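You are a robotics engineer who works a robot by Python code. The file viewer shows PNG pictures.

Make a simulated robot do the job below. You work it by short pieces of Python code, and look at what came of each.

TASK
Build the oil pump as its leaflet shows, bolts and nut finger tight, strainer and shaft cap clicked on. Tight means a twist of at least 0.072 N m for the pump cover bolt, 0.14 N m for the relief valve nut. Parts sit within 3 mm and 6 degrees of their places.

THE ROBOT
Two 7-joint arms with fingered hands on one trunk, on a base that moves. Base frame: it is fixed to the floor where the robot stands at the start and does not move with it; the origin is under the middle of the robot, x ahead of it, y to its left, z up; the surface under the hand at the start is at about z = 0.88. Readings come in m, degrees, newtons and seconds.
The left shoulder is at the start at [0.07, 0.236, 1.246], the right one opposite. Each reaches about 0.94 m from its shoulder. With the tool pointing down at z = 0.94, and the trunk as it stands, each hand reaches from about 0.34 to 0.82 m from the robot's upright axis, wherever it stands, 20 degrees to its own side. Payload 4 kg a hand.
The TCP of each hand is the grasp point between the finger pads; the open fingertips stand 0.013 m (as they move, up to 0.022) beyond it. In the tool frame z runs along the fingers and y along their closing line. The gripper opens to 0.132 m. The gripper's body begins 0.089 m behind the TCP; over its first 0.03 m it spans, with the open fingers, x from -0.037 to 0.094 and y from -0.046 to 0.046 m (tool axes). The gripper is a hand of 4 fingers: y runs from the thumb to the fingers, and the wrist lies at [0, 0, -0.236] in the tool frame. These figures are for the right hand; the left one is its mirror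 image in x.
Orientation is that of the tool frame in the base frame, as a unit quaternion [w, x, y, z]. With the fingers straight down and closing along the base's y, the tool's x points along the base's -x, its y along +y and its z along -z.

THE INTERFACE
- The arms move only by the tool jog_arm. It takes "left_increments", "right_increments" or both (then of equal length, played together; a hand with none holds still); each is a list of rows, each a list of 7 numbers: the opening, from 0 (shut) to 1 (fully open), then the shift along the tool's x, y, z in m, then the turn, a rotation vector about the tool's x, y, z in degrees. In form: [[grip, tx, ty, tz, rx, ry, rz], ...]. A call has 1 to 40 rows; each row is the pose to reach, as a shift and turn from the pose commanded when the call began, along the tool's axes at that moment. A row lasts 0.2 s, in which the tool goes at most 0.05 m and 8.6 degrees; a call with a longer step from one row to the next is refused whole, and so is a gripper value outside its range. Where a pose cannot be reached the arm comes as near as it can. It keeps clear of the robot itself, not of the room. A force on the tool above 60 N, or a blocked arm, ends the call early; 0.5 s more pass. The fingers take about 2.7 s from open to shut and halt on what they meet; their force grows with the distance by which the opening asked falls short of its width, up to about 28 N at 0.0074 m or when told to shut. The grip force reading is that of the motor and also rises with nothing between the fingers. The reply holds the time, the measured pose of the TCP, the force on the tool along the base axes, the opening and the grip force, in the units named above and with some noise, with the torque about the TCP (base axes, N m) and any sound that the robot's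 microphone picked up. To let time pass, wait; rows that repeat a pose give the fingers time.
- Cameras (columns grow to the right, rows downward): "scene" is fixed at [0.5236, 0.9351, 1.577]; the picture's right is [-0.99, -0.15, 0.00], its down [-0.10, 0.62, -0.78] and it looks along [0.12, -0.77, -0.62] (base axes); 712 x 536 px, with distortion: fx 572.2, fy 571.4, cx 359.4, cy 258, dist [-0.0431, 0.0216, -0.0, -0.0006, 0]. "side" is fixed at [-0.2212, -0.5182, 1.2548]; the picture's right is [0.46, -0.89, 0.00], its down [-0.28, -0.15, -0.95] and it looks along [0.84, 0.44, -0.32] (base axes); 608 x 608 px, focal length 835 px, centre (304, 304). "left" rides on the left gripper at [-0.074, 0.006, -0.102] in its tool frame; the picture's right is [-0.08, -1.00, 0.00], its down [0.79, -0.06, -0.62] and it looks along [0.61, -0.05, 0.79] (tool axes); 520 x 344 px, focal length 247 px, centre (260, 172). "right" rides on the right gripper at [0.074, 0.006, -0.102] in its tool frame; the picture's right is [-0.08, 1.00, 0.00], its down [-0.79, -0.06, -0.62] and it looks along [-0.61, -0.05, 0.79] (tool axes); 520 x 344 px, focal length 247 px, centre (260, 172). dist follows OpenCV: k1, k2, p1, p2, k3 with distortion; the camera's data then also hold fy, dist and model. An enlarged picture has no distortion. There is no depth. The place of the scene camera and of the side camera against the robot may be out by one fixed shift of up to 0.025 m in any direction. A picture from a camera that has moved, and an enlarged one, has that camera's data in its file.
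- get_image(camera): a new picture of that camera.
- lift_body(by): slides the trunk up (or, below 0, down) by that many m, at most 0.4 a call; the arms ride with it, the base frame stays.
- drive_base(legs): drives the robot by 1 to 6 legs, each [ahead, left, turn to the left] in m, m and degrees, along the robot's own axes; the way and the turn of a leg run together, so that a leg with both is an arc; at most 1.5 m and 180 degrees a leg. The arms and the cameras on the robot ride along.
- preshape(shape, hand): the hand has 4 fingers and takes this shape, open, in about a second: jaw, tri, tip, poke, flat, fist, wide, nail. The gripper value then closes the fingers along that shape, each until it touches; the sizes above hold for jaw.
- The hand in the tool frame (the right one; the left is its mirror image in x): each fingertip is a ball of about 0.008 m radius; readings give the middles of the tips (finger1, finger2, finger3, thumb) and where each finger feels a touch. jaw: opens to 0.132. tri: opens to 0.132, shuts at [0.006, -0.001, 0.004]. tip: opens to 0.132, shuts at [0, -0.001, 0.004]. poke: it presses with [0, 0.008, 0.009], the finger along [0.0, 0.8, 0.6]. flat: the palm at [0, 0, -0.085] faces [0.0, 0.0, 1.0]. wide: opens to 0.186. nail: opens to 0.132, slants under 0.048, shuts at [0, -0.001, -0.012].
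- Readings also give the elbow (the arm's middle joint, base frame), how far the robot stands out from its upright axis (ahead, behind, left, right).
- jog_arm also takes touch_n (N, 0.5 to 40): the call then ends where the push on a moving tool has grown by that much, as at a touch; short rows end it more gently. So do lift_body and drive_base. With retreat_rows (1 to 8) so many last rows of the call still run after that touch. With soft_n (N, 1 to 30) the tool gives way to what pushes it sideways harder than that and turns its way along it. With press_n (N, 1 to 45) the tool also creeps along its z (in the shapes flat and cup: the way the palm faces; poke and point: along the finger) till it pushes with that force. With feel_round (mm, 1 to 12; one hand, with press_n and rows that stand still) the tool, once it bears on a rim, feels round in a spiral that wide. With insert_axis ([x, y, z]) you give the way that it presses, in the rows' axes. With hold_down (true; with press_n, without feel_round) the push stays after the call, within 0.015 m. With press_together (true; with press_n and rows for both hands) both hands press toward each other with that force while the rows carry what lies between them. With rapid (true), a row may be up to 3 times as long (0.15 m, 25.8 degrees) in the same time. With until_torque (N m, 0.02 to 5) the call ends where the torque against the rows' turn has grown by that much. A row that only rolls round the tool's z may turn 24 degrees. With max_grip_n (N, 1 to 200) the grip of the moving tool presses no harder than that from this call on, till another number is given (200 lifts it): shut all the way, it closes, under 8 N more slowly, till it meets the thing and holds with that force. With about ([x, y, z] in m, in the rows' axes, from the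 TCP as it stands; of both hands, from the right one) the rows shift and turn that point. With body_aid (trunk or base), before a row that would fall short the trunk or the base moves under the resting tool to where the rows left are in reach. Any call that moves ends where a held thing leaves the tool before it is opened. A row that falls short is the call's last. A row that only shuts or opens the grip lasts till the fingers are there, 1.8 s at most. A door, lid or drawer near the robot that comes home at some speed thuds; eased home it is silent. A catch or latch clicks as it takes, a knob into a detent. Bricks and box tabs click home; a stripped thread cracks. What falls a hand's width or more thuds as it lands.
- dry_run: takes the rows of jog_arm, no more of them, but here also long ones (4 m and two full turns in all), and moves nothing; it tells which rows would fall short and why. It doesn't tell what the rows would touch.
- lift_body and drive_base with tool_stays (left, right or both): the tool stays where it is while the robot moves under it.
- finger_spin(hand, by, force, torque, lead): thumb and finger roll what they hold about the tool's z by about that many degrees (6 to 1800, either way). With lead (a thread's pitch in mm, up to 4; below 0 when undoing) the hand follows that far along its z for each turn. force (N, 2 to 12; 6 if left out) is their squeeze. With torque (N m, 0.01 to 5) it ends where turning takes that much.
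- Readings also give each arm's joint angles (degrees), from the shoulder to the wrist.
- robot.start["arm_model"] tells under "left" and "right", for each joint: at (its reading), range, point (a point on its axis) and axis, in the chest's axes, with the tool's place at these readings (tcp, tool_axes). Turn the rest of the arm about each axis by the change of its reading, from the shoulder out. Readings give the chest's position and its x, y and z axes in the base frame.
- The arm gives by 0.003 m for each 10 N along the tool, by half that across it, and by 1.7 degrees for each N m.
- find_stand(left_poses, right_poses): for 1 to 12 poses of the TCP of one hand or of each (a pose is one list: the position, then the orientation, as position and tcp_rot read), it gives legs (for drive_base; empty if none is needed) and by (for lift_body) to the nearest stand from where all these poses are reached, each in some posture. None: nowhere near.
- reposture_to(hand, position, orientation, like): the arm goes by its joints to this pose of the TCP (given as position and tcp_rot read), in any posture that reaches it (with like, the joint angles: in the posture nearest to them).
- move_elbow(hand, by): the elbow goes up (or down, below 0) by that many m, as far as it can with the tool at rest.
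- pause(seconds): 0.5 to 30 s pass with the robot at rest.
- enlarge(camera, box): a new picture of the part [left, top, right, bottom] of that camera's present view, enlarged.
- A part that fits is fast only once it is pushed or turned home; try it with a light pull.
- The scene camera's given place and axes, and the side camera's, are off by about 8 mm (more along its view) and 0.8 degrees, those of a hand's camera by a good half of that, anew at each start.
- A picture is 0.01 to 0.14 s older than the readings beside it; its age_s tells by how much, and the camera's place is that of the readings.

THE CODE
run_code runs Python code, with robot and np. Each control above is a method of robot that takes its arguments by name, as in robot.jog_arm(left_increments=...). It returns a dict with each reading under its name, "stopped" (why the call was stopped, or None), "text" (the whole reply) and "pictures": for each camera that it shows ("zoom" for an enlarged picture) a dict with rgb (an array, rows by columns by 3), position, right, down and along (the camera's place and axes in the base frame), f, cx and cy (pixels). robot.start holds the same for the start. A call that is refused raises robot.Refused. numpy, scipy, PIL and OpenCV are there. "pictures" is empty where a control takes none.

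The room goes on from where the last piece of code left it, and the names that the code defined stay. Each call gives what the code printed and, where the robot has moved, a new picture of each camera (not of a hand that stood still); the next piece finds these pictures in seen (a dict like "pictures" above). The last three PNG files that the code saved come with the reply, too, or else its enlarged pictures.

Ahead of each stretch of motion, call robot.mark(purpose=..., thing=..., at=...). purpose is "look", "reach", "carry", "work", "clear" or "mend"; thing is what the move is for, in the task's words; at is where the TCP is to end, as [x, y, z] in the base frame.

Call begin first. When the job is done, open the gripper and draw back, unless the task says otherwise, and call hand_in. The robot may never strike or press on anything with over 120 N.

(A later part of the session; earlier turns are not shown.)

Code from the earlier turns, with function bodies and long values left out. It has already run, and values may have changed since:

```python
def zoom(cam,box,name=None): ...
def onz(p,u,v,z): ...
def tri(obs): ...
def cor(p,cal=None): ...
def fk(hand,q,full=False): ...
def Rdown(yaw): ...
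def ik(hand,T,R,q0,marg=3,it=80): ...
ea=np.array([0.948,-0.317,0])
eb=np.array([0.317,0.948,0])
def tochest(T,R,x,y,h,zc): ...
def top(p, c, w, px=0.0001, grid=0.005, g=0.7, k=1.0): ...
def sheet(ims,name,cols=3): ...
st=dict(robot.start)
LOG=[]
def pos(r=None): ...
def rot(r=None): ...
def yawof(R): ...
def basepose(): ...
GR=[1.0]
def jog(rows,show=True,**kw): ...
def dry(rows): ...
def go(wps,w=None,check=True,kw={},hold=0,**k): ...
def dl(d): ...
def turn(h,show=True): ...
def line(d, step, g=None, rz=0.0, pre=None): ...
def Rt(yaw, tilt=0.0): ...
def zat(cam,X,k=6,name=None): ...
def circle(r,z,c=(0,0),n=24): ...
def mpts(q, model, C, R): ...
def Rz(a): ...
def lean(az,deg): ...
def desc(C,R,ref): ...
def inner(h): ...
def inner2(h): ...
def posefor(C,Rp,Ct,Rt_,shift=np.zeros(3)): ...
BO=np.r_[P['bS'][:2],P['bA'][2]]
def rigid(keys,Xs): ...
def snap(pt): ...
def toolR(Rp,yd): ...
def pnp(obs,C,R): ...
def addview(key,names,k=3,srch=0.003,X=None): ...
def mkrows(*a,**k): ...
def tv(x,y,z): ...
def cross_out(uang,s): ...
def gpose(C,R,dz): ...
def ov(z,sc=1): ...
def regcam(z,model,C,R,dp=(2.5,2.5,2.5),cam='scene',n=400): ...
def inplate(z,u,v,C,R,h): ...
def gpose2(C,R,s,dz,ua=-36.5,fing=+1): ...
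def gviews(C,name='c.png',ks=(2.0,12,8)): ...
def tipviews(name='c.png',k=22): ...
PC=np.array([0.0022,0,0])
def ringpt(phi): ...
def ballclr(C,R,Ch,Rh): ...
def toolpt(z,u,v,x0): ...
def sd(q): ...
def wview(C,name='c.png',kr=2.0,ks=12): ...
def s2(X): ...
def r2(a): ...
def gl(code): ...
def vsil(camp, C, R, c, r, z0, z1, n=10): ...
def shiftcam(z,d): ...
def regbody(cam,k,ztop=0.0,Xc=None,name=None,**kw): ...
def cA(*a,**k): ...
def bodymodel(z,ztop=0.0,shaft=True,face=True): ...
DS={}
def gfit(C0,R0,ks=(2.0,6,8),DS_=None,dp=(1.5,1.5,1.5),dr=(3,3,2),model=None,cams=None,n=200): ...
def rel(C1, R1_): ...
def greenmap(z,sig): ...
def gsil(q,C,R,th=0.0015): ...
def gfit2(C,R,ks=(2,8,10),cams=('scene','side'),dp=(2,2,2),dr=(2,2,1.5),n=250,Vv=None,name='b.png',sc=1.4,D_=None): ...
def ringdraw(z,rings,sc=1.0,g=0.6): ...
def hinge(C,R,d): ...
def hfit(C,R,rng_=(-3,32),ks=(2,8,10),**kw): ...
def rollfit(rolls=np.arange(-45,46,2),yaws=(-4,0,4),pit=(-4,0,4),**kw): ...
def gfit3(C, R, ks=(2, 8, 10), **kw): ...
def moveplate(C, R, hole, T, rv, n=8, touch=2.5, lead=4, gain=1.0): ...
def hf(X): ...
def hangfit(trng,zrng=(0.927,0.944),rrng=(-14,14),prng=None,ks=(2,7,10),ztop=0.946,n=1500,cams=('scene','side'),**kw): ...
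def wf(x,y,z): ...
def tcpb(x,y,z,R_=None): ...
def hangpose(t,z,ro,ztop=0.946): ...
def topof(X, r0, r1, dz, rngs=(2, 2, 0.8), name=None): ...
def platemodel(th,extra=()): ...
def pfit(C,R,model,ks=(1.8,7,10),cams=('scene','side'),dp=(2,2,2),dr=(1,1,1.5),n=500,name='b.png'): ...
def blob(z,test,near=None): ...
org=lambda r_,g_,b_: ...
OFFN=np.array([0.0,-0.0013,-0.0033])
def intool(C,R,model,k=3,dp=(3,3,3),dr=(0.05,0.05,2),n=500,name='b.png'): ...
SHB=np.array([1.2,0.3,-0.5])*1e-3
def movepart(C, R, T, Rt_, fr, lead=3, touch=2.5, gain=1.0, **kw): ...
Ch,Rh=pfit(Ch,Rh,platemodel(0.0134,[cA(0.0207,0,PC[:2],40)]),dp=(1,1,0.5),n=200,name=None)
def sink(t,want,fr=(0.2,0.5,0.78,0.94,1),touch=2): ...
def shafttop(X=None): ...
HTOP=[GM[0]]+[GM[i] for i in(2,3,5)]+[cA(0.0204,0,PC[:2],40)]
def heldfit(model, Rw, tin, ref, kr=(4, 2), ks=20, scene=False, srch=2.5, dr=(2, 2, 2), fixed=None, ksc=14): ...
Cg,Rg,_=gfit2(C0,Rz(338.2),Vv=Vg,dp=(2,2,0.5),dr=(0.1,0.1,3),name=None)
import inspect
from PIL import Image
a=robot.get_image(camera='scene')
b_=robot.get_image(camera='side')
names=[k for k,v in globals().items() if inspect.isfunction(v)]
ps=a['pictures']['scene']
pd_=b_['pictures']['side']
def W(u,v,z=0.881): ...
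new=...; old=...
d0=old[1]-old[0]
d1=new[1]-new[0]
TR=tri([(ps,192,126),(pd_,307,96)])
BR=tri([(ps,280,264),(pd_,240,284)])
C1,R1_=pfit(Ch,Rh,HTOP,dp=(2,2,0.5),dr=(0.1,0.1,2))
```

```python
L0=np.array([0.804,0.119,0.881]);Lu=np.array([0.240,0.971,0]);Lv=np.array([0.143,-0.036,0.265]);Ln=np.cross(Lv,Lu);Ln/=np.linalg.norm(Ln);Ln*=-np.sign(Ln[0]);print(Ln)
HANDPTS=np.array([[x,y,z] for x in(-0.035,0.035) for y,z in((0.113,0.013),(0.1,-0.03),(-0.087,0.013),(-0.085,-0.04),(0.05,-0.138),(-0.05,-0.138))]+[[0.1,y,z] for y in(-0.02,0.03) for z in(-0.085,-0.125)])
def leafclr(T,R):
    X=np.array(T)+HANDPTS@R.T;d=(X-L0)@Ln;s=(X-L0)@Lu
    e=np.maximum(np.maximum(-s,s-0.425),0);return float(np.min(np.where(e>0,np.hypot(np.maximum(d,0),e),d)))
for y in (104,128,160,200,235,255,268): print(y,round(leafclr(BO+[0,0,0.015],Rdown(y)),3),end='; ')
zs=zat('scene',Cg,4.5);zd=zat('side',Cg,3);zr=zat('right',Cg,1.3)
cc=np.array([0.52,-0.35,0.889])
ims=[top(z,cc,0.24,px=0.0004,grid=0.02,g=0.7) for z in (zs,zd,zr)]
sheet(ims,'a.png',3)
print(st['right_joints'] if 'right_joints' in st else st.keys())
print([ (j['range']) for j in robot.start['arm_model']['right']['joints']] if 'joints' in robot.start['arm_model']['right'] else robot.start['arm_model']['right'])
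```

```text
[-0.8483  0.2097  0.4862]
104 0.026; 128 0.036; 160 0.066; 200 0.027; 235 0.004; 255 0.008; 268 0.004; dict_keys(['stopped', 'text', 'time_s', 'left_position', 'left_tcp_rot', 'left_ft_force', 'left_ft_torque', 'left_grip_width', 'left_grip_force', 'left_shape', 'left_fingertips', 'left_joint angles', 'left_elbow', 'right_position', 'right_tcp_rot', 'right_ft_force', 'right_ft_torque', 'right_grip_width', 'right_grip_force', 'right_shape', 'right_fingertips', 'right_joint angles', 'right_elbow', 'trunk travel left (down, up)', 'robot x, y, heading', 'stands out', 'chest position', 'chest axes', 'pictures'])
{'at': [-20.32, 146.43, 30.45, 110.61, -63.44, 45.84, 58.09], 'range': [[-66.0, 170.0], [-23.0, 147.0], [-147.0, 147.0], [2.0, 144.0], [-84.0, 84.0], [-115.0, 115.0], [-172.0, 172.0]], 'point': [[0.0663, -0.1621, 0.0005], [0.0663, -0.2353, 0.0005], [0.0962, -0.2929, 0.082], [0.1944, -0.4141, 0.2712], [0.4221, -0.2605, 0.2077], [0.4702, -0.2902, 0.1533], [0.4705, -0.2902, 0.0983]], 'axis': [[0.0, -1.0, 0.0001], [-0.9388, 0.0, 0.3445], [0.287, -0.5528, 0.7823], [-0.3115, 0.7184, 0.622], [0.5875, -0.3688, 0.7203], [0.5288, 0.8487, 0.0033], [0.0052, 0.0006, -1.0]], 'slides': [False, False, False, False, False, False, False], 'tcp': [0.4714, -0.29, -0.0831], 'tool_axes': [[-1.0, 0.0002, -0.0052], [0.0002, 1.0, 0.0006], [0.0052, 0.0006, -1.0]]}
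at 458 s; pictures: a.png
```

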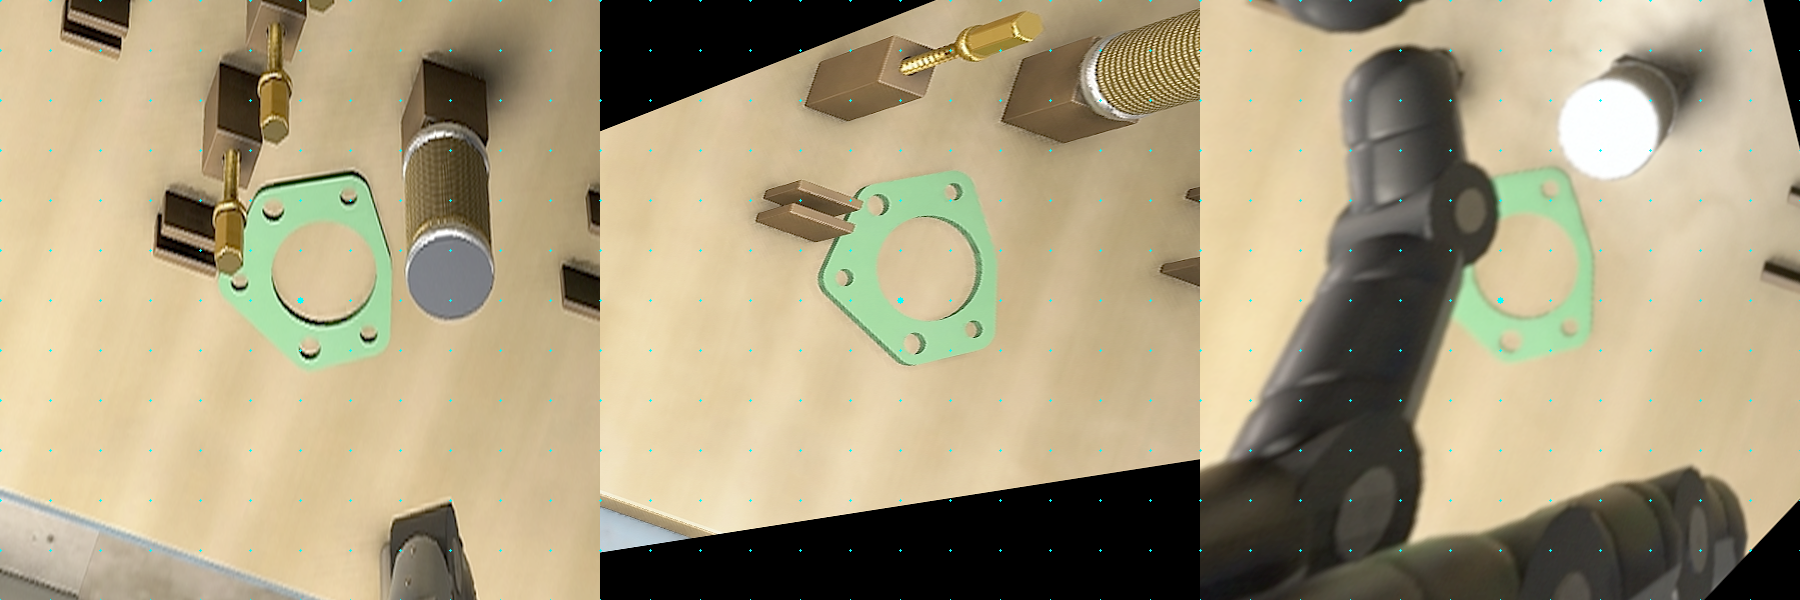

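```python
print(np.round(np.array(st['right_fingertips'])*1e3,1),st['right_joint angles'],st['right_elbow'],st['trunk travel left (down, up)'])
def reach(T,yaw,tilt=0):
    rows=mkrows([T],yaw=yaw,R1=Rt(yaw,tilt));t=dry(rows);return t[:90] if t.startswith('every') else t[:400]
for T,y in (((0.49,-0.352,0.886),245),((0.49,-0.352,0.886),238),((0.49,-0.352,0.886),232),((0.515,-0.362,0.886),225)):
    print(T,y,reach(T,y))
# nail history: fingertips against width
seen_w={}
for r in LOG:
    if r.get('right_shape')=='nail' and r['right_grip_force']<1.5: seen_w[round(r['right_grip_width'],3)]=np.round(np.array(r['right_fingertips'])*1e3,1).tolist()
for k in sorted(seen_w): print(k,seen_w[k])
```

```text
[[ 23.1  98.7  -9. ]
 [ -0.7   8.3 -10.8]
 [-23.5 101.6 -12. ]
 [ -0.1 -11.4 -13.4]] [9.0, 136.8, -71.5, 100.8, -26.7, 36.7, -172.5] [0.3606, -0.0798, 1.4796] [-0.73, 0.21]
(0.49, -0.352, 0.886) 245 right hand would fall short: row 8, 9 (row 8: joint 1, 7 at its end (1 is at the shoulder); short by 0.01 m and 3.0 degrees; another posture of the arm reaches the last pose; with body_aid the robot looks for a place from which the rows are in reach)
right fingertips at the last pose, as now bent (base frame): [[0.589, -0.374, 0.895], [0.497, -0.357, 0.897], [0.572, -0.417, 0.898], [0.479, -0.349,
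(0.49, -0.352, 0.886) 238 every row is in reach
right fingertips at the last pose, as now bent (base frame): [[0.585
(0.49, -0.352, 0.886) 232 every row is in reach
right fingertips at the last pose, as now bent (base frame): [[0.581
(0.515, -0.362, 0.886) 225 every row is in reach
right fingertips at the last pose, as now bent (base frame): [[0.6, 
0.004 [[23.1, 98.7, -9.0], [-0.7, 8.3, -10.8], [-23.5, 101.6, -12.0], [-0.1, -11.4, -13.4]]
0.005 [[23.3, 94.4, -4.4], [0.5, 7.0, -13.2], [-23.3, 95.9, -5.5], [0.1, -11.9, -14.2]]
0.01 [[23.4, 97.0, -7.2], [0.1, 12.1, -10.2], [-23.2, 95.8, -8.5], [0.4, -16.2, -12.6]]
0.016 [[23.3, 103.2, -11.7], [-0.1, 15.6, -11.1], [-24.1, 102.8, -12.1], [-0.1, -18.3, -13.1]]
0.017 [[23.3, 103.2, -11.7], [-0.1, 15.6, -11.1], [-24.1, 102.8, -12.1], [-0.1, -18.3, -13.1]]
0.018 [[22.5, 101.5, -10.9], [0.0, 16.4, -12.0], [-22.4, 99.6, -9.2], [0.1, -19.6, -13.5]]
0.019 [[24.0, 101.1, -11.1], [0.4, 18.4, -11.5], [-23.3, 102.7, -11.7], [0.7, -19.8, -12.2]]
0.02 [[23.5, 100.3, -10.2], [-0.3, 18.1, -10.6], [-23.3, 102.7, -11.7], [0.7, -19.8, -12.2]]
0.021 [[22.8, 100.2, -10.4], [-0.5, 17.0, -11.0], [-22.7, 99.3, -9.9], [-0.4, -19.7, -11.9]]
0.024 [[22.6, 101.3, -10.1], [0.4, 19.8, -10.9], [-22.9, 99.9, -9.6], [0.4, -22.0, -12.6]]
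0.028 [[23.0, 103.0, -12.9], [0.4, 21.5, -10.6], [-23.2, 101.9, -12.7], [0.3, -23.0, -12.9]]
0.04 [[23.2, 101.8, -11.1], [-0.1, 28.4, -10.8], [-22.8, 103.0, -11.2], [0.0, -29.9, -13.2]]
0.046 [[22.6, 97.5, -7.8], [0.6, 29.7, -10.6], [-23.0, 98.7, -7.5], [0.7, -32.0, -12.2]]
0.049 [[22.9, 101.2, -10.6], [0.0, 32.6, -10.8], [-22.9, 101.6, -11.3], [0.1, -34.2, -12.1]]
0.052 [[23.2, 102.6, -12.3], [-0.3, 31.8, -9.5], [-23.5, 103.3, -12.0], [0.3, -33.8, -10.8]]
0.054 [[22.5, 101.5, -10.9], [-0.7, 35.5, -5.8], [-22.6, 101.5, -11.5], [-0.1, -36.9, -7.0]]
0.055 [[23.6, 98.8, -9.5], [-1.0, 33.8, -5.8], [-22.9, 101.2, -9.5], [0.4, -36.2, -7.9]]
0.056 [[23.2, 95.9, -5.7], [0.4, 35.6, -4.5], [-23.0, 101.8, -11.8], [-0.3, -37.0, -7.5]]
0.057 [[23.1, 94.7, -6.5], [-0.3, 37.2, -3.9], [-23.0, 101.8, -11.8], [-0.5, -39.1, -6.5]]
0.06 [[24.0, 101.1, -11.1], [0.5, 42.5, 4.0], [-23.3, 102.7, -11.7], [0.1, -43.6, 0.9]]
0.062 [[23.7, 97.6, -8.2], [0.0, 39.2, -1.6], [-23.0, 99.0, -10.3], [0.0, -40.8, -2.4]]
0.068 [[23.3, 97.2, -6.9], [-0.7, 38.9, 0.6], [-22.8, 96.7, -6.4], [0.3, -43.5, 2.8]]
0.077 [[22.8, 102.1, -12.2], [0.0, 45.3, 4.6], [-23.5, 99.6, -10.2], [-0.6, -48.8, 4.0]]
0.084 [[22.7, 101.8, -12.5], [-0.5, 50.7, 5.1], [-23.5, 100.3, -9.0], [-0.2, -51.7, 4.4]]
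0.086 [[22.7, 101.8, -12.5], [-0.3, 51.7, 5.3], [-22.8, 100.3, -10.7], [-0.1, -53.2, 4.3]]
0.104 [[22.7, 99.6, -8.9], [0.5, 61.3, 6.0], [-23.5, 100.9, -9.7], [-0.1, -63.6, 3.1]]
0.124 [[22.7, 102.6, -12.9], [0.6, 72.1, 6.4], [-23.0, 102.8, -12.2], [0.2, -71.8, 5.1]]
0.13 [[23.2, 101.8, -11.1], [-0.4, 73.2, 4.7], [-23.5, 103.1, -12.2], [-0.2, -73.3, 4.5]]
0.131 [[22.8, 103.1, -11.9], [0.5, 73.7, 5.4], [-22.0, 101.3, -12.8], [0.6, -71.8, 4.6]]
0.132 [[24.0, 101.1, -11.1], [0.1, 74.4, 6.2], [-23.3, 102.7, -11.7], [-0.1, -74.8, 3.7]]
at 458 s; pictures: scene, side
```

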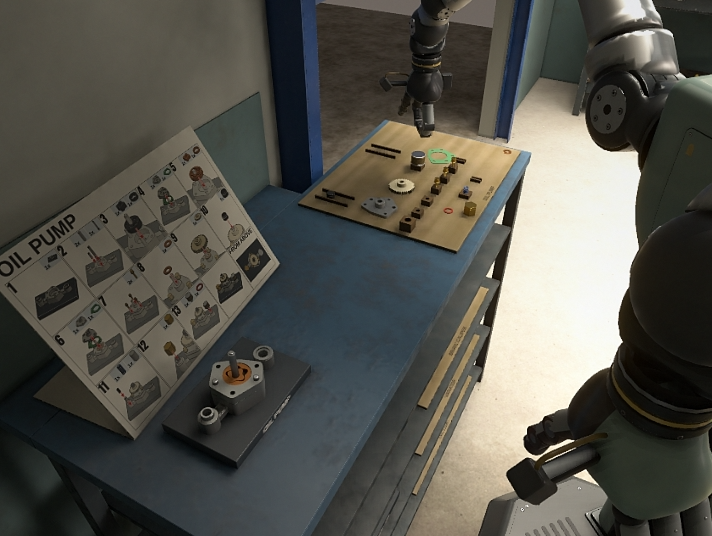

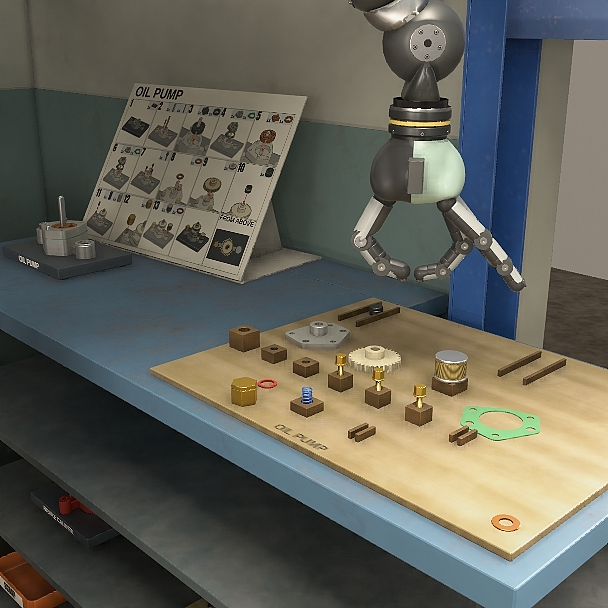

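```python
print(basepose(),st['chest position'],st['left_position'],st['stands out'])
for r in LOG[-60:]:
    pass
print([ (round(yawof(rot(r))),r['right_joint angles']) for r in LOG[-14:]])
```

```text
[ 0.0841  0.3371 28.    ] [0.0894, 0.336, 1.2499] [0.3872, 0.7158, 1.1569] [0.545, 0.288, 0.505, 0.836]
[(135, [25.0, 135.3, -45.1, 131.8, -53.8, 22.2, -84.8]), (68, [33.5, 128.9, -75.4, 135.3, -44.0, 1.0, -28.0]), (68, [33.2, 127.4, -77.1, 134.8, -42.8, -0.7, -28.4]), (68, [33.2, 127.4, -77.1, 134.8, -42.8, -0.8, -28.4]), (68, [33.5, 129.6, -75.4, 135.8, -43.9, 1.2, -28.0]), (125, [24.6, 133.2, -54.6, 124.1, -50.2, 20.6, -84.3]), (162, [24.7, 133.3, -54.7, 124.1, -50.2, 20.6, -84.4]), (-152, [-11.0, 126.9, -19.2, 102.3, -50.4, 29.1, -123.4]), (-152, [-11.6, 126.5, -18.7, 102.8, -50.1, 28.2, -122.7]), (-152, [-17.4, 122.8, -17.1, 101.8, -47.2, 23.7, -122.2]), (-152, [-18.0, 122.4, -17.0, 101.9, -46.9, 23.0, -122.1]), (-152, [-11.4, 127.8, -18.2, 102.6, -50.8, 29.7, -122.6]), (-123, [9.7, 138.6, -71.5, 103.5, -26.0, 33.3, -172.9]), (-162, [9.0, 136.8, -71.5, 100.8, -26.7, 36.7, -172.5])]
at 458 s; pictures: none, as the robot has not moved
```

```python
b=basepose();cp=np.array(st['chest position']);q0=np.array(st['right_joint angles'])
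T,R=tochest(pos(),rot(),cp[0],cp[1],b[2],cp[2]);print(T,fk('right',q0)[0])
for h in (28,22,16,10,4):
    for dz in (0,-0.08,0.08):
        q=q0.copy();best=None
        for y in range(200,275,2):
            T,R=tochest((0.492,-0.352,0.886),Rdown(y),cp[0],cp[1],h,cp[2]+dz);q,e=ik('right',T,R,q,marg=2)
            if e<1e-3: best=(y,q.round(0))
            else: break
        print(h,dz,best)
```

```text
[ 0.1655 -0.7207 -0.2503] [ 0.1583 -0.7209 -0.2488]
28 0 (236, array([ -62.,  114.,  -85.,   72.,   64.,   20., -170.]))
28 -0.08 (242, array([ -63.,  118.,  -99.,   71.,   80.,   17., -170.]))
28 0.08 (230, array([ -64.,  108.,  -69.,   69.,   48.,   23., -170.]))
22 0 (234, array([ -62.,  123.,  -78.,   76.,   58.,   23., -170.]))
22 -0.08 (240, array([ -62.,  127.,  -92.,   76.,   73.,   22., -170.]))
22 0.08 (226, array([ -63.,  115.,  -62.,   73.,   40.,   25., -170.]))
16 0 (234, array([ -64.,  131.,  -71.,   78.,   54.,   24., -170.]))
16 -0.08 (240, array([ -62.,  136.,  -85.,   78.,   69.,   24., -170.]))
16 0.08 (224, array([ -64.,  122.,  -54.,   75.,   34.,   27., -170.]))
10 0 (232, array([ -62.,  137.,  -63.,   79.,   47.,   28., -170.]))
10 -0.08 (240, array([ -62.,  143.,  -77.,   79.,   64.,   28., -170.]))
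10 0.08 (220, array([ -63.,  127.,  -45.,   76.,   25.,   29., -170.]))
4 0 (232, array([ -63.,  143.,  -56.,   79.,   42.,   30., -170.]))
4 -0.08 (224, array([ -46.,  145.,  -58.,   84.,   31.,   40., -170.]))
4 0.08 (216, array([ -64.,  131.,  -34.,   75.,   16.,   31., -170.]))
at 458 s; pictures: none, as the robot has not moved
```

```python
Cg,Rg,Vv=gfit3(Cg,Rg,ks=(2,12,8));desc(Cg,Rg,Cg);print(Cg,PC)
def foot(phi0):
    ph=min(np.arange(phi0-12,phi0+12,0.2),key=lambda p:np.linalg.norm(ringpt(p)[1]-PC));i_,o_=ringpt(ph);return ph,(i_+o_)/2,np.linalg.norm(o_-i_)
fCD=foot(248.6);fDE=foot(177);print(fCD,fDE)
tg=np.degrees(np.arctan2(Rg[1,0],Rg[0,0]))%360
yCD=(fCD[0]+tg-90)%360;Xc=Cg+Rg@fCD[1];print(yCD,Xc)
Tc=np.r_[(Xc-SHB-Rdown(yCD)@OFFN)[:2],0.8985]
robot.mark(purpose='reach',thing='second gasket',at=[float(Tc[0]),float(Tc[1]),0.885])
r=go([np.r_[Tc[:2]+[0.004,0.008],0.965],Tc],w=fCD[2]+0.002,yaw=yCD,rspan=(0,0.7),gspan=(0,0.6),acc=0.008,rnd=0.04)
Vv=gviews(Xc+[0,0,0.005],ks=(3,14,10))
```

```text
at [0. 0. 0.] lean 0.2 toward -3 turn 338.1
[ 0.5276 -0.337   0.8901] [0.0022 0.     0.    ]
(np.float64(248.5999999999993), array([-0.0079, -0.0257,  0.    ]), np.float64(0.013162546253112589)) (np.float64(177.3999999999993), array([-0.0272,  0.0013,  0.    ]), np.float64(0.016783997091107193))
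136.71428443135142 [ 0.5107 -0.3579  0.8902]
t 460.8 p [ 0.5075 -0.36    0.8953] yaw 136.7 tilt [0.08 0.21] F [0.3, -0.6, -0.3] w 0.0147 gf 0.0 | stop: None
    ["right joints allow a turn about the tool's z of: [340.0, -100.0]"]
at 461 s; pictures: scene, right, side, b.png, c.png
```

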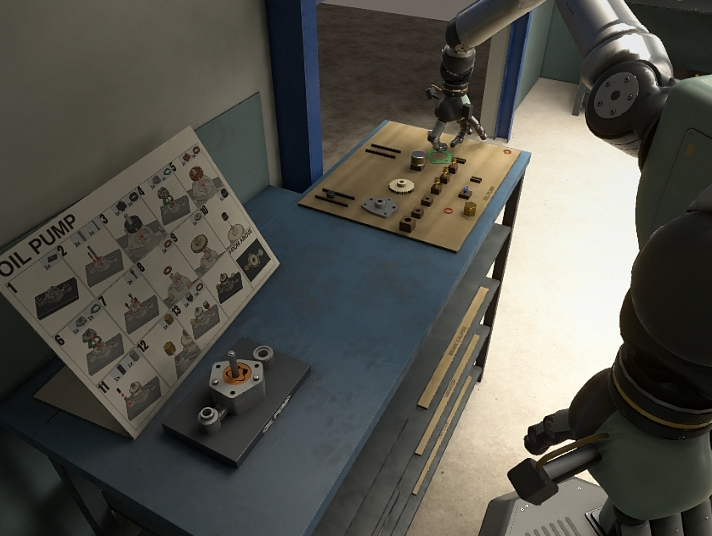

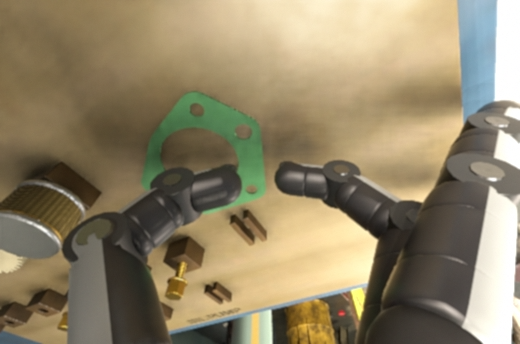

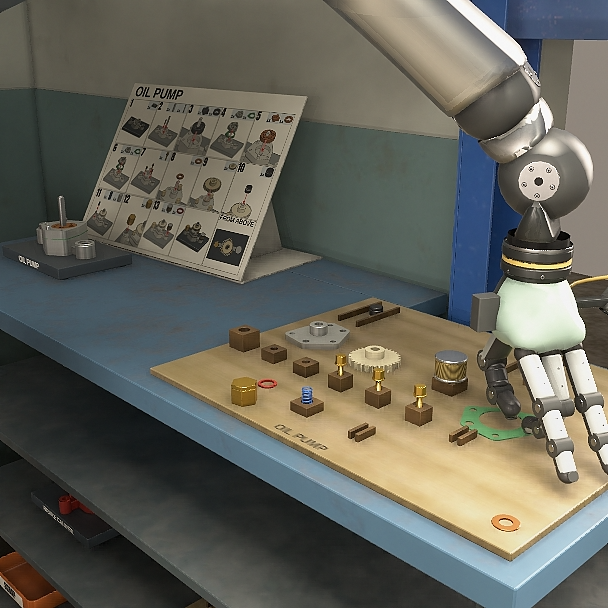

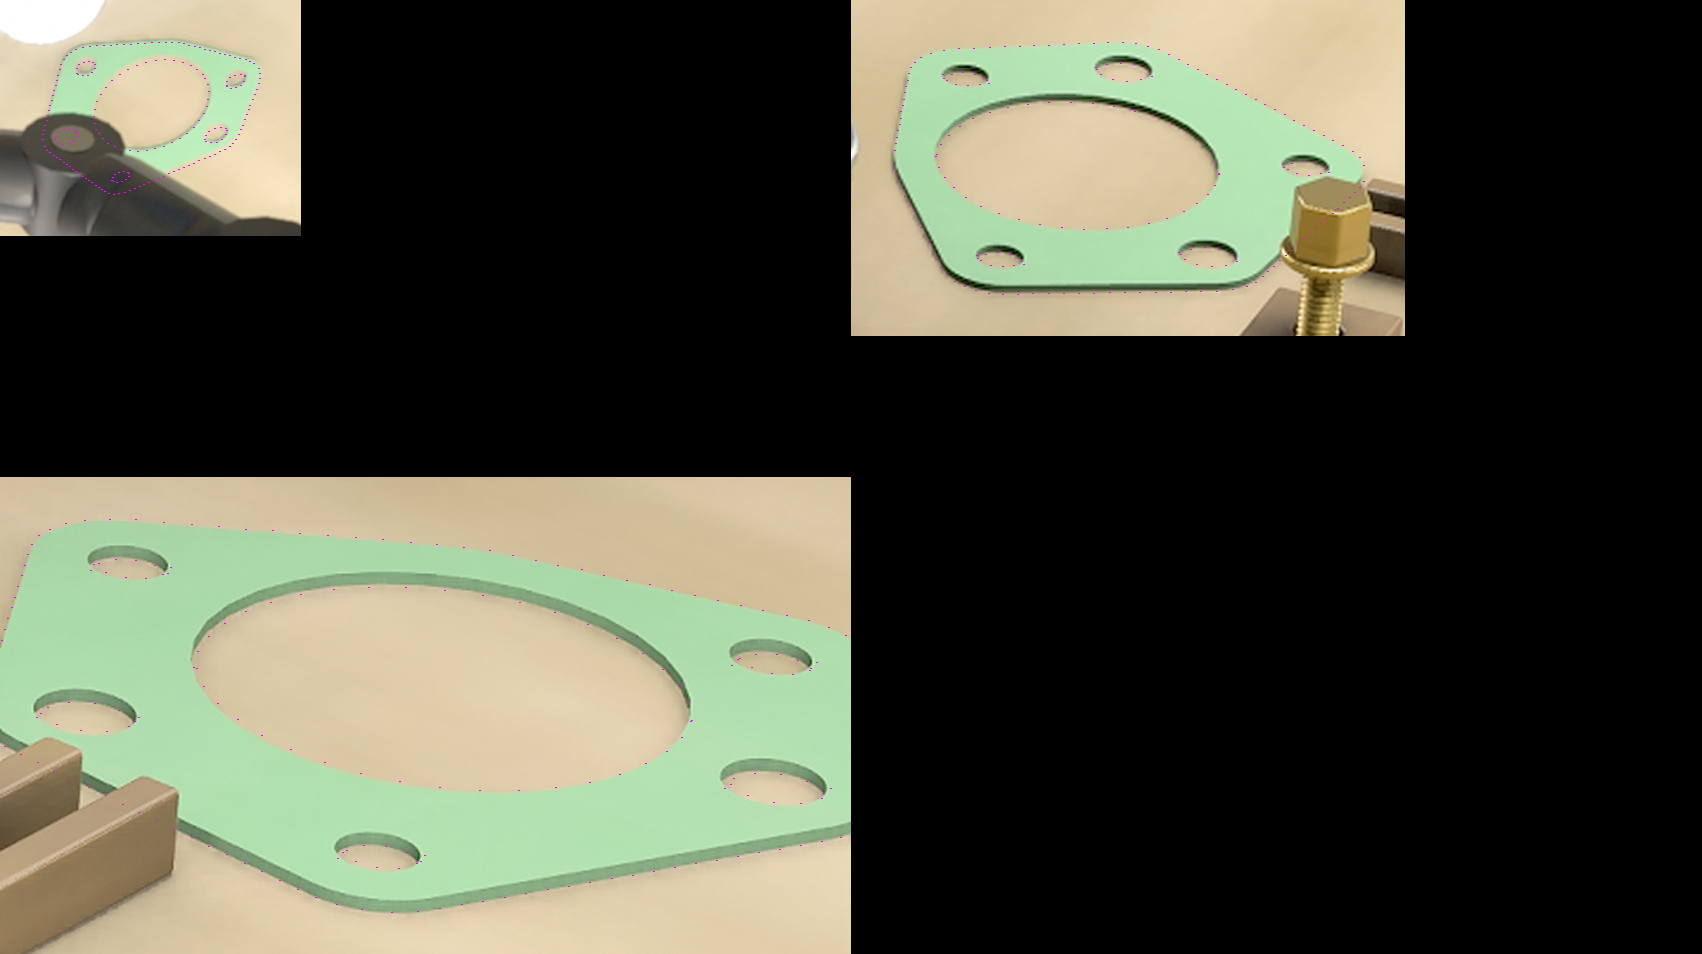

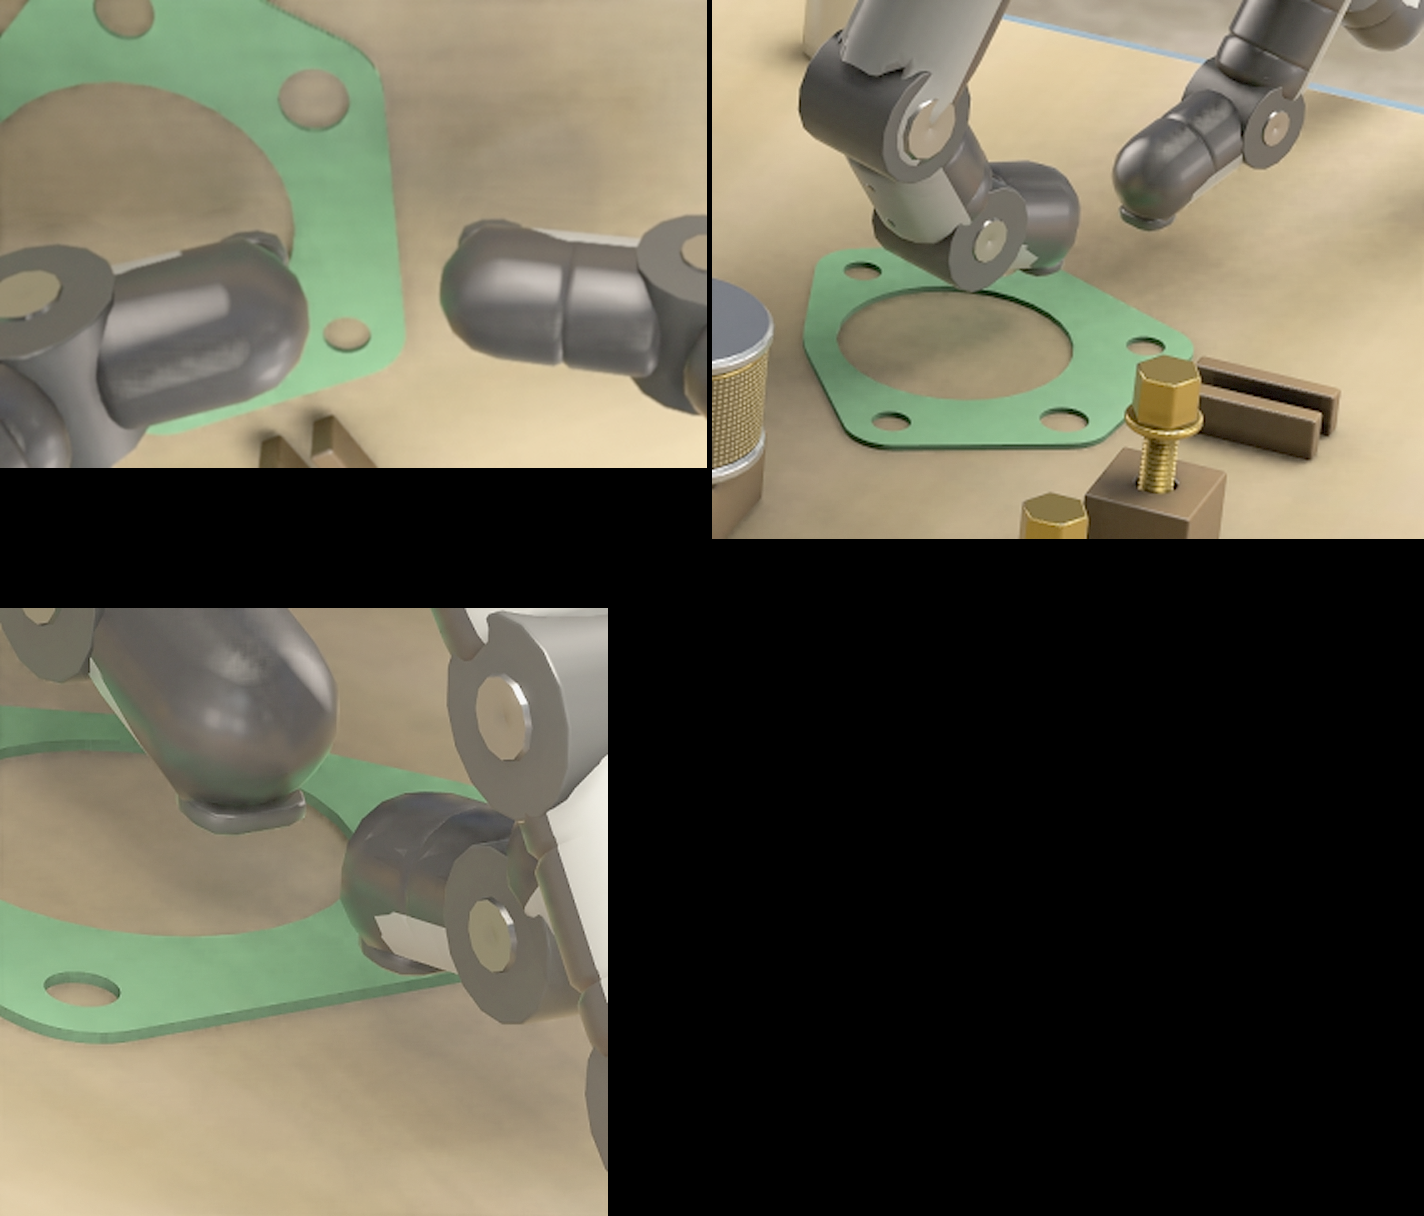

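```python
Vv={c:shiftcam(zat(c,Cg,k),DS[c]*(c!='right')) for c,k in (('right',2.2),)}
C1,R1_,_=gfit2(Cg-SHB,Rg,Vv=Vv,cams=('right',),dp=(3,3,0.2),dr=(0.05,0.05,1.5),n=300)
t=rot().T@(C1+R1_@fCD[1]-pos());print('foot in tool',(t*1e3).round(2),'turn',np.degrees(np.arctan2(R1_[1,0],R1_[0,0]))%360,(Cg-C1)*1e3)
print('by reading',(rot().T@(Xc-SHB-pos())*1e3).round(2))
```

```text
foot in tool [ 0.85 -5.21  5.14] turn 338.0595539007521 [-0.9873 -1.0696  0.1844]
by reading [ 0.22 -2.71  4.62]
at 461 s; pictures: b.png
```

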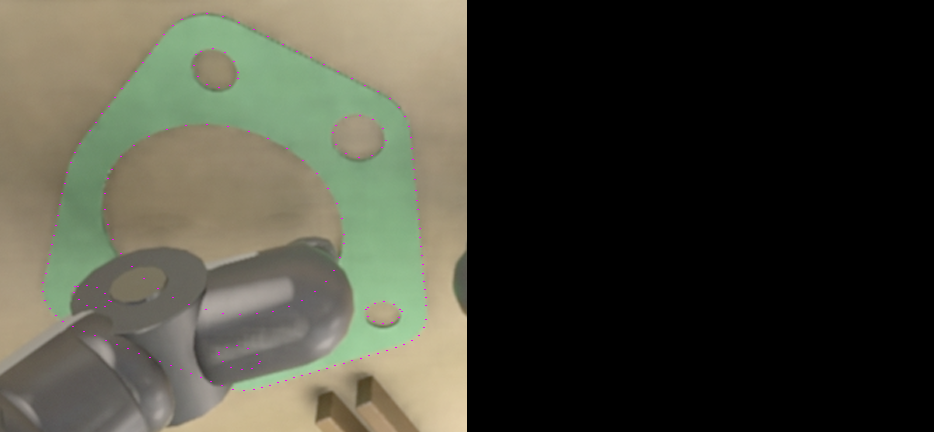

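```python
r=sink(t,(0.2,-1.5,-4.6),touch=2)
r=jog([[GR[0],0,0,0,0,0,0]]*3,press_n=3)
Vv=gviews(Xc,ks=(3,18,12))
```

```text
t 462.2 p [ 0.5112 -0.3579  0.8883] yaw 136.7 tilt [0.15 0.06] F [0.7, 0.2, 0.0] w 0.0147 gf 0.1 | stop: None
    ["right joints allow a turn about the tool's z of: [340.0, -100.0]"]
t 463.3 p [ 0.5101 -0.3584  0.8847] yaw 136.8 tilt [ 0. -0.] F [-0.6, -0.3, 0.0] w 0.015 gf 0.1 | stop: None
    ['left_mean force: [0.17, 0.05, 0.19]', 'right_mean force: [0.33, 0.32, 0.09]', "right joints allow a turn about the tool's z of: [340.0, -100.0]"]
at 463 s; pictures: scene, right, side, c.png
```

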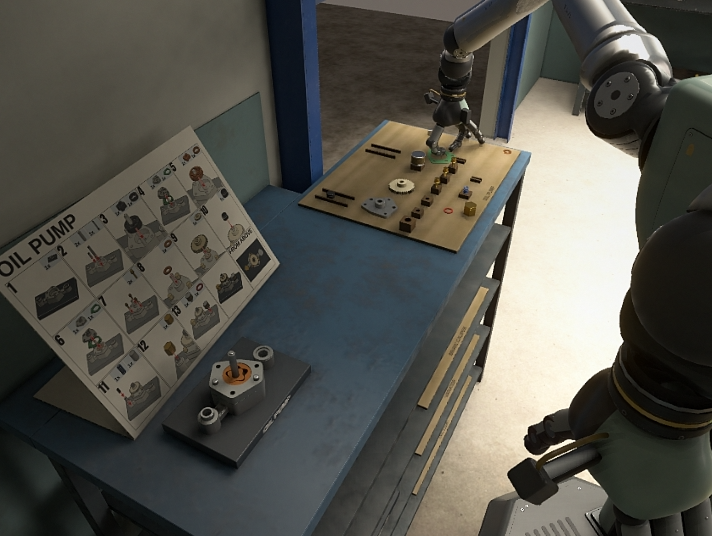

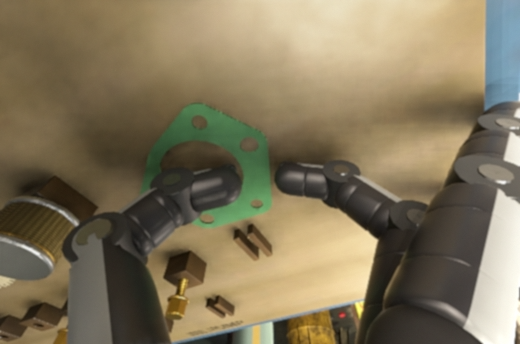

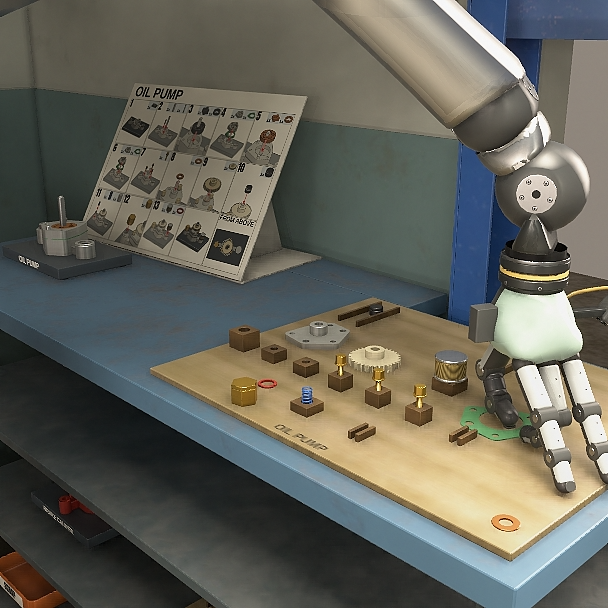

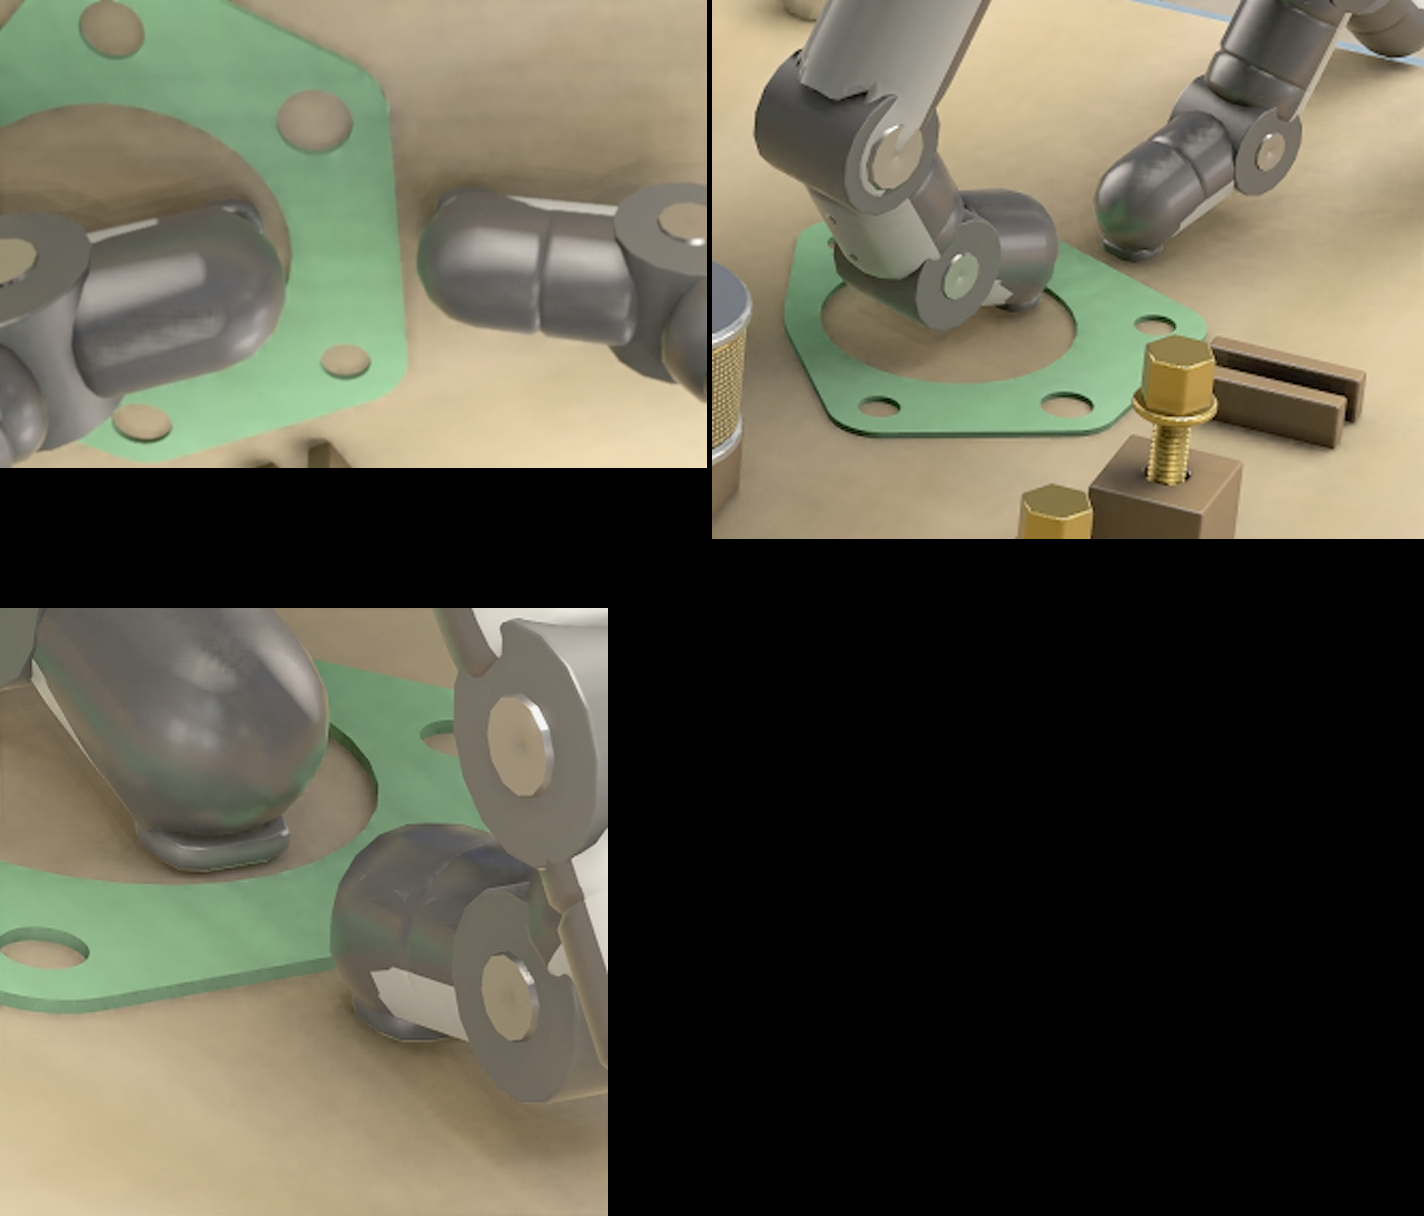

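```python
r=jog([[GR[0],0,0,0,0,0,0]]*3+[[0.0,0,0,0,0,0,0]]*2,press_n=3,max_grip_n=3)
print(st.get('right_touch'),np.round(np.array(st['right_fingertips'])*1e3,1))
Vv=gviews(Xc,ks=(3,18,12))
```

```text
t 464.8 p [ 0.5094 -0.3591  0.8859] yaw 136.7 tilt [0.04 0.11] F [-0.4, 1.4, 4.6] w 0.0087 gf 2.8 | stop: None
    ['left_mean force: [0.12, 0.05, -0.11]', 'right_mean force: [-0.05, 0.02, 3.11]', 'right_touch: [[0.0226, 0.0987, -0.0032], [0.0021, 0.0084, -0.0042], -, [0.0024, -0.011, -0.0043]]', "right joints allow a turn about the tool's z of: [340.0, -100.0]"]
[[0.0226, 0.0987, -0.0032], [0.0021, 0.0084, -0.0042], None, [0.0024, -0.011, -0.0043]] [[ 23.2 101.3 -10.9]
 [ -0.3  12.3 -10.9]
 [-22.6 101.7 -11.1]
 [ -0.9 -13.8 -13.2]]
at 465 s; pictures: scene, right, side, c.png
```

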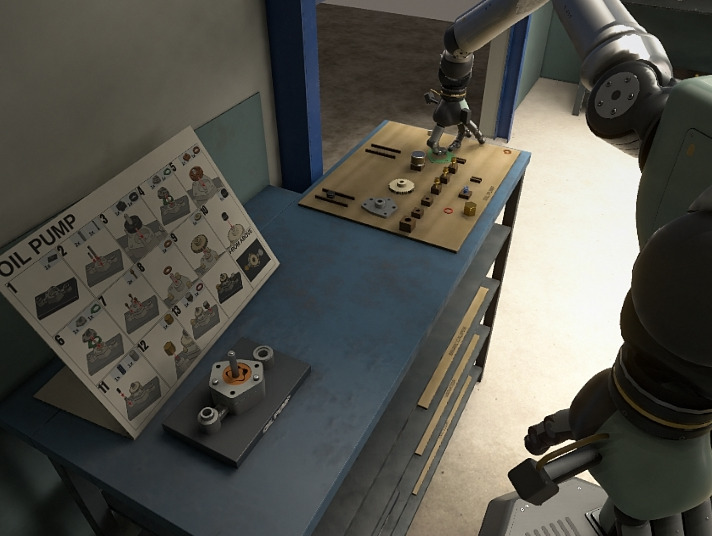

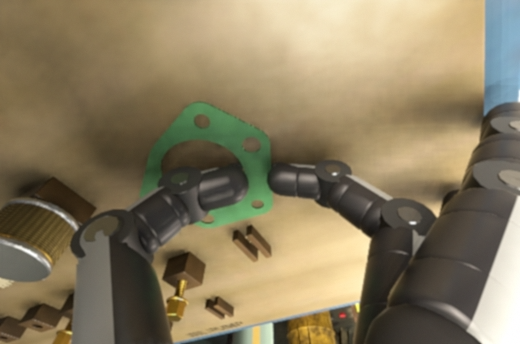

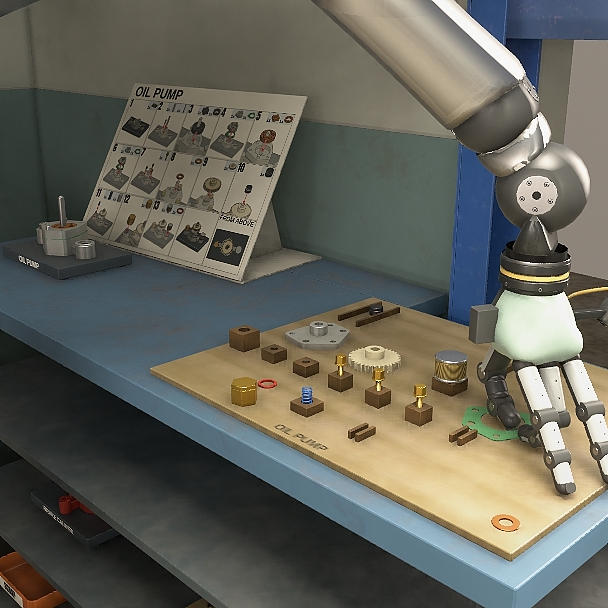

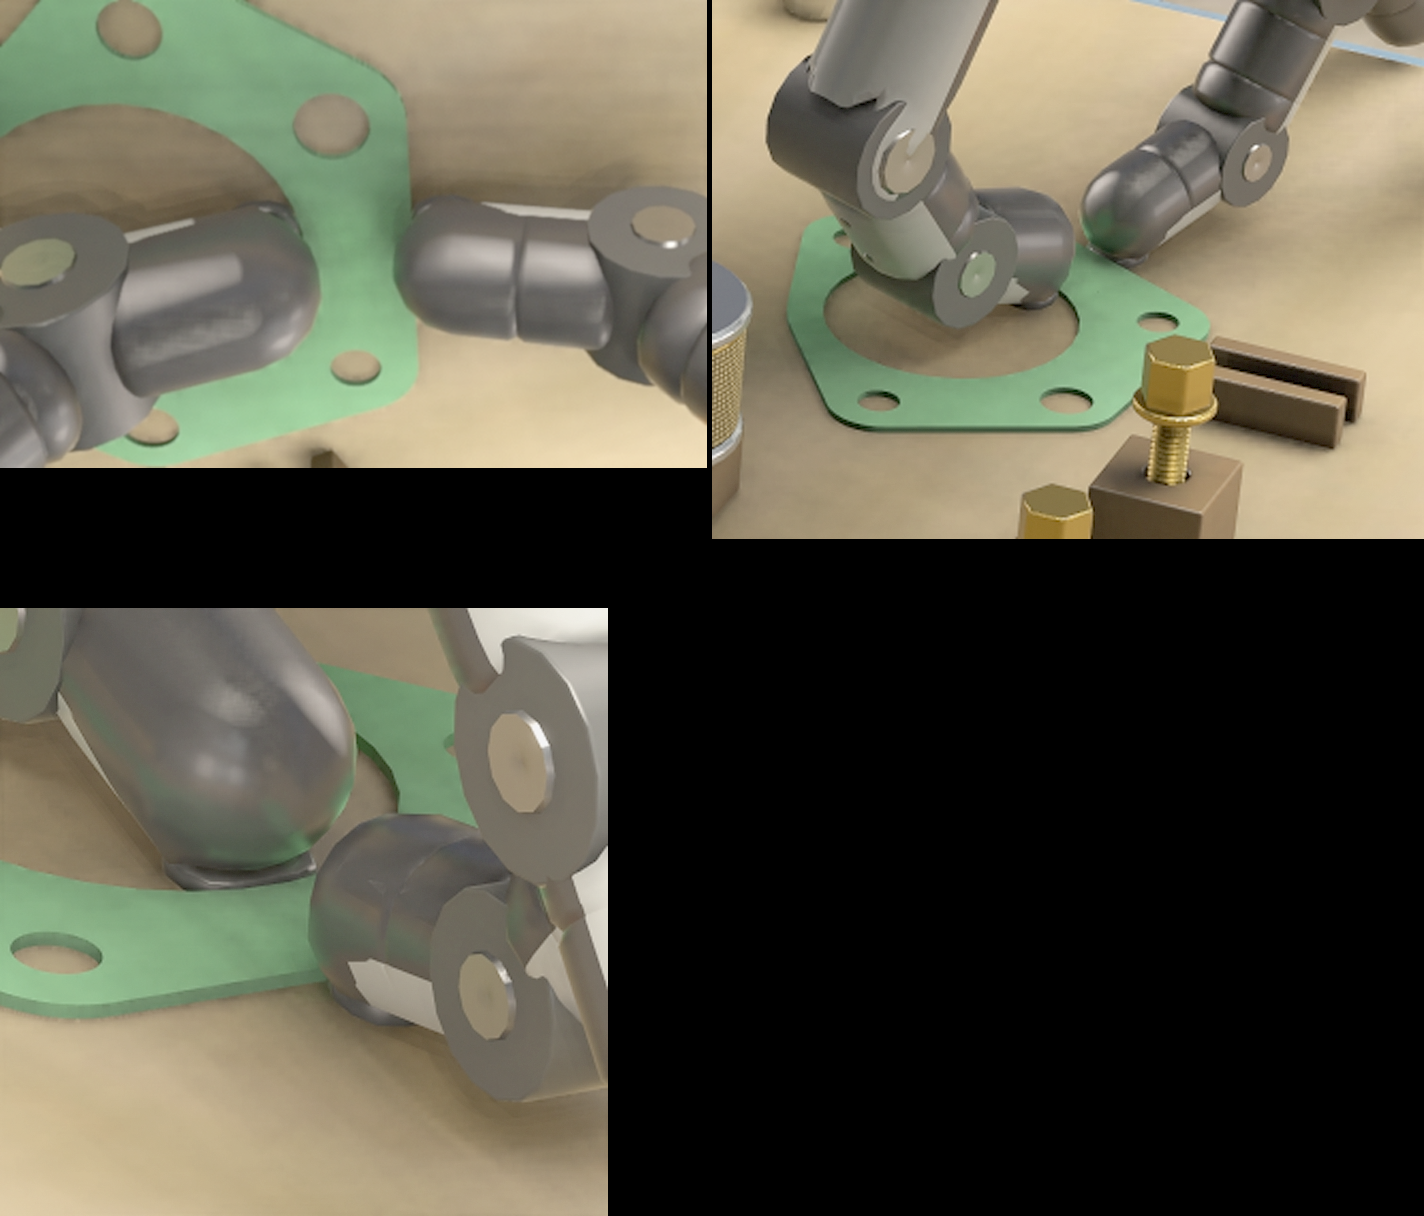

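```python
Hc=Cg+Rg@PC;Hc2=np.array([0.5695,-0.367,Hc[2]]);p0=pos();Hr=Hc-SHB-[0.0005,0.0005,0]
robot.mark(purpose='carry',thing='second gasket',at=[float(v) for v in Hc2+Rz(-35)@(p0-Hr)])
N=11;rows=[]
for i in range(1,N+1):
    u=i/N;f=u*u*(3-2*u);g=np.clip((u-0.15)/0.85,0,1);g=g*g*(3-2*g);h=0.0035*min(1,i/2,(N-i)/2.0)+0.0004
    T=Hr+(Hc2-Hc)*f+Rz(-35*g)@(p0-Hr)+[0,0,h]
    rows.append([0.0]+dl(T-p0)+[0,0,35*g])
r=jog(rows,max_grip_n=2.5)
Cg2=Hc2-Rz(-35)@Rg@PC;Rg2=Rz(-35)@Rg
Vv=gviews(Cg2,ks=(2,12,8))
```

```text
t 467.4 p [ 0.5415 -0.3735  0.8866] yaw 101.7 tilt [-0.36 -0.44] F [-0.6, -1.7, 4.6] w 0.0072 gf 2.5 | stop: None
    ['right_touch: [[0.0224, 0.0963, -0.0011], [0.0038, 0.0062, -0.0031], [-0.0228, 0.0974, -0.0023], [0.0037, -0.0078, -0.0036]]', "right joints allow a turn about the tool's z of: [310.0, -140.0]"]
at 467 s; pictures: scene, right, side, c.png
```

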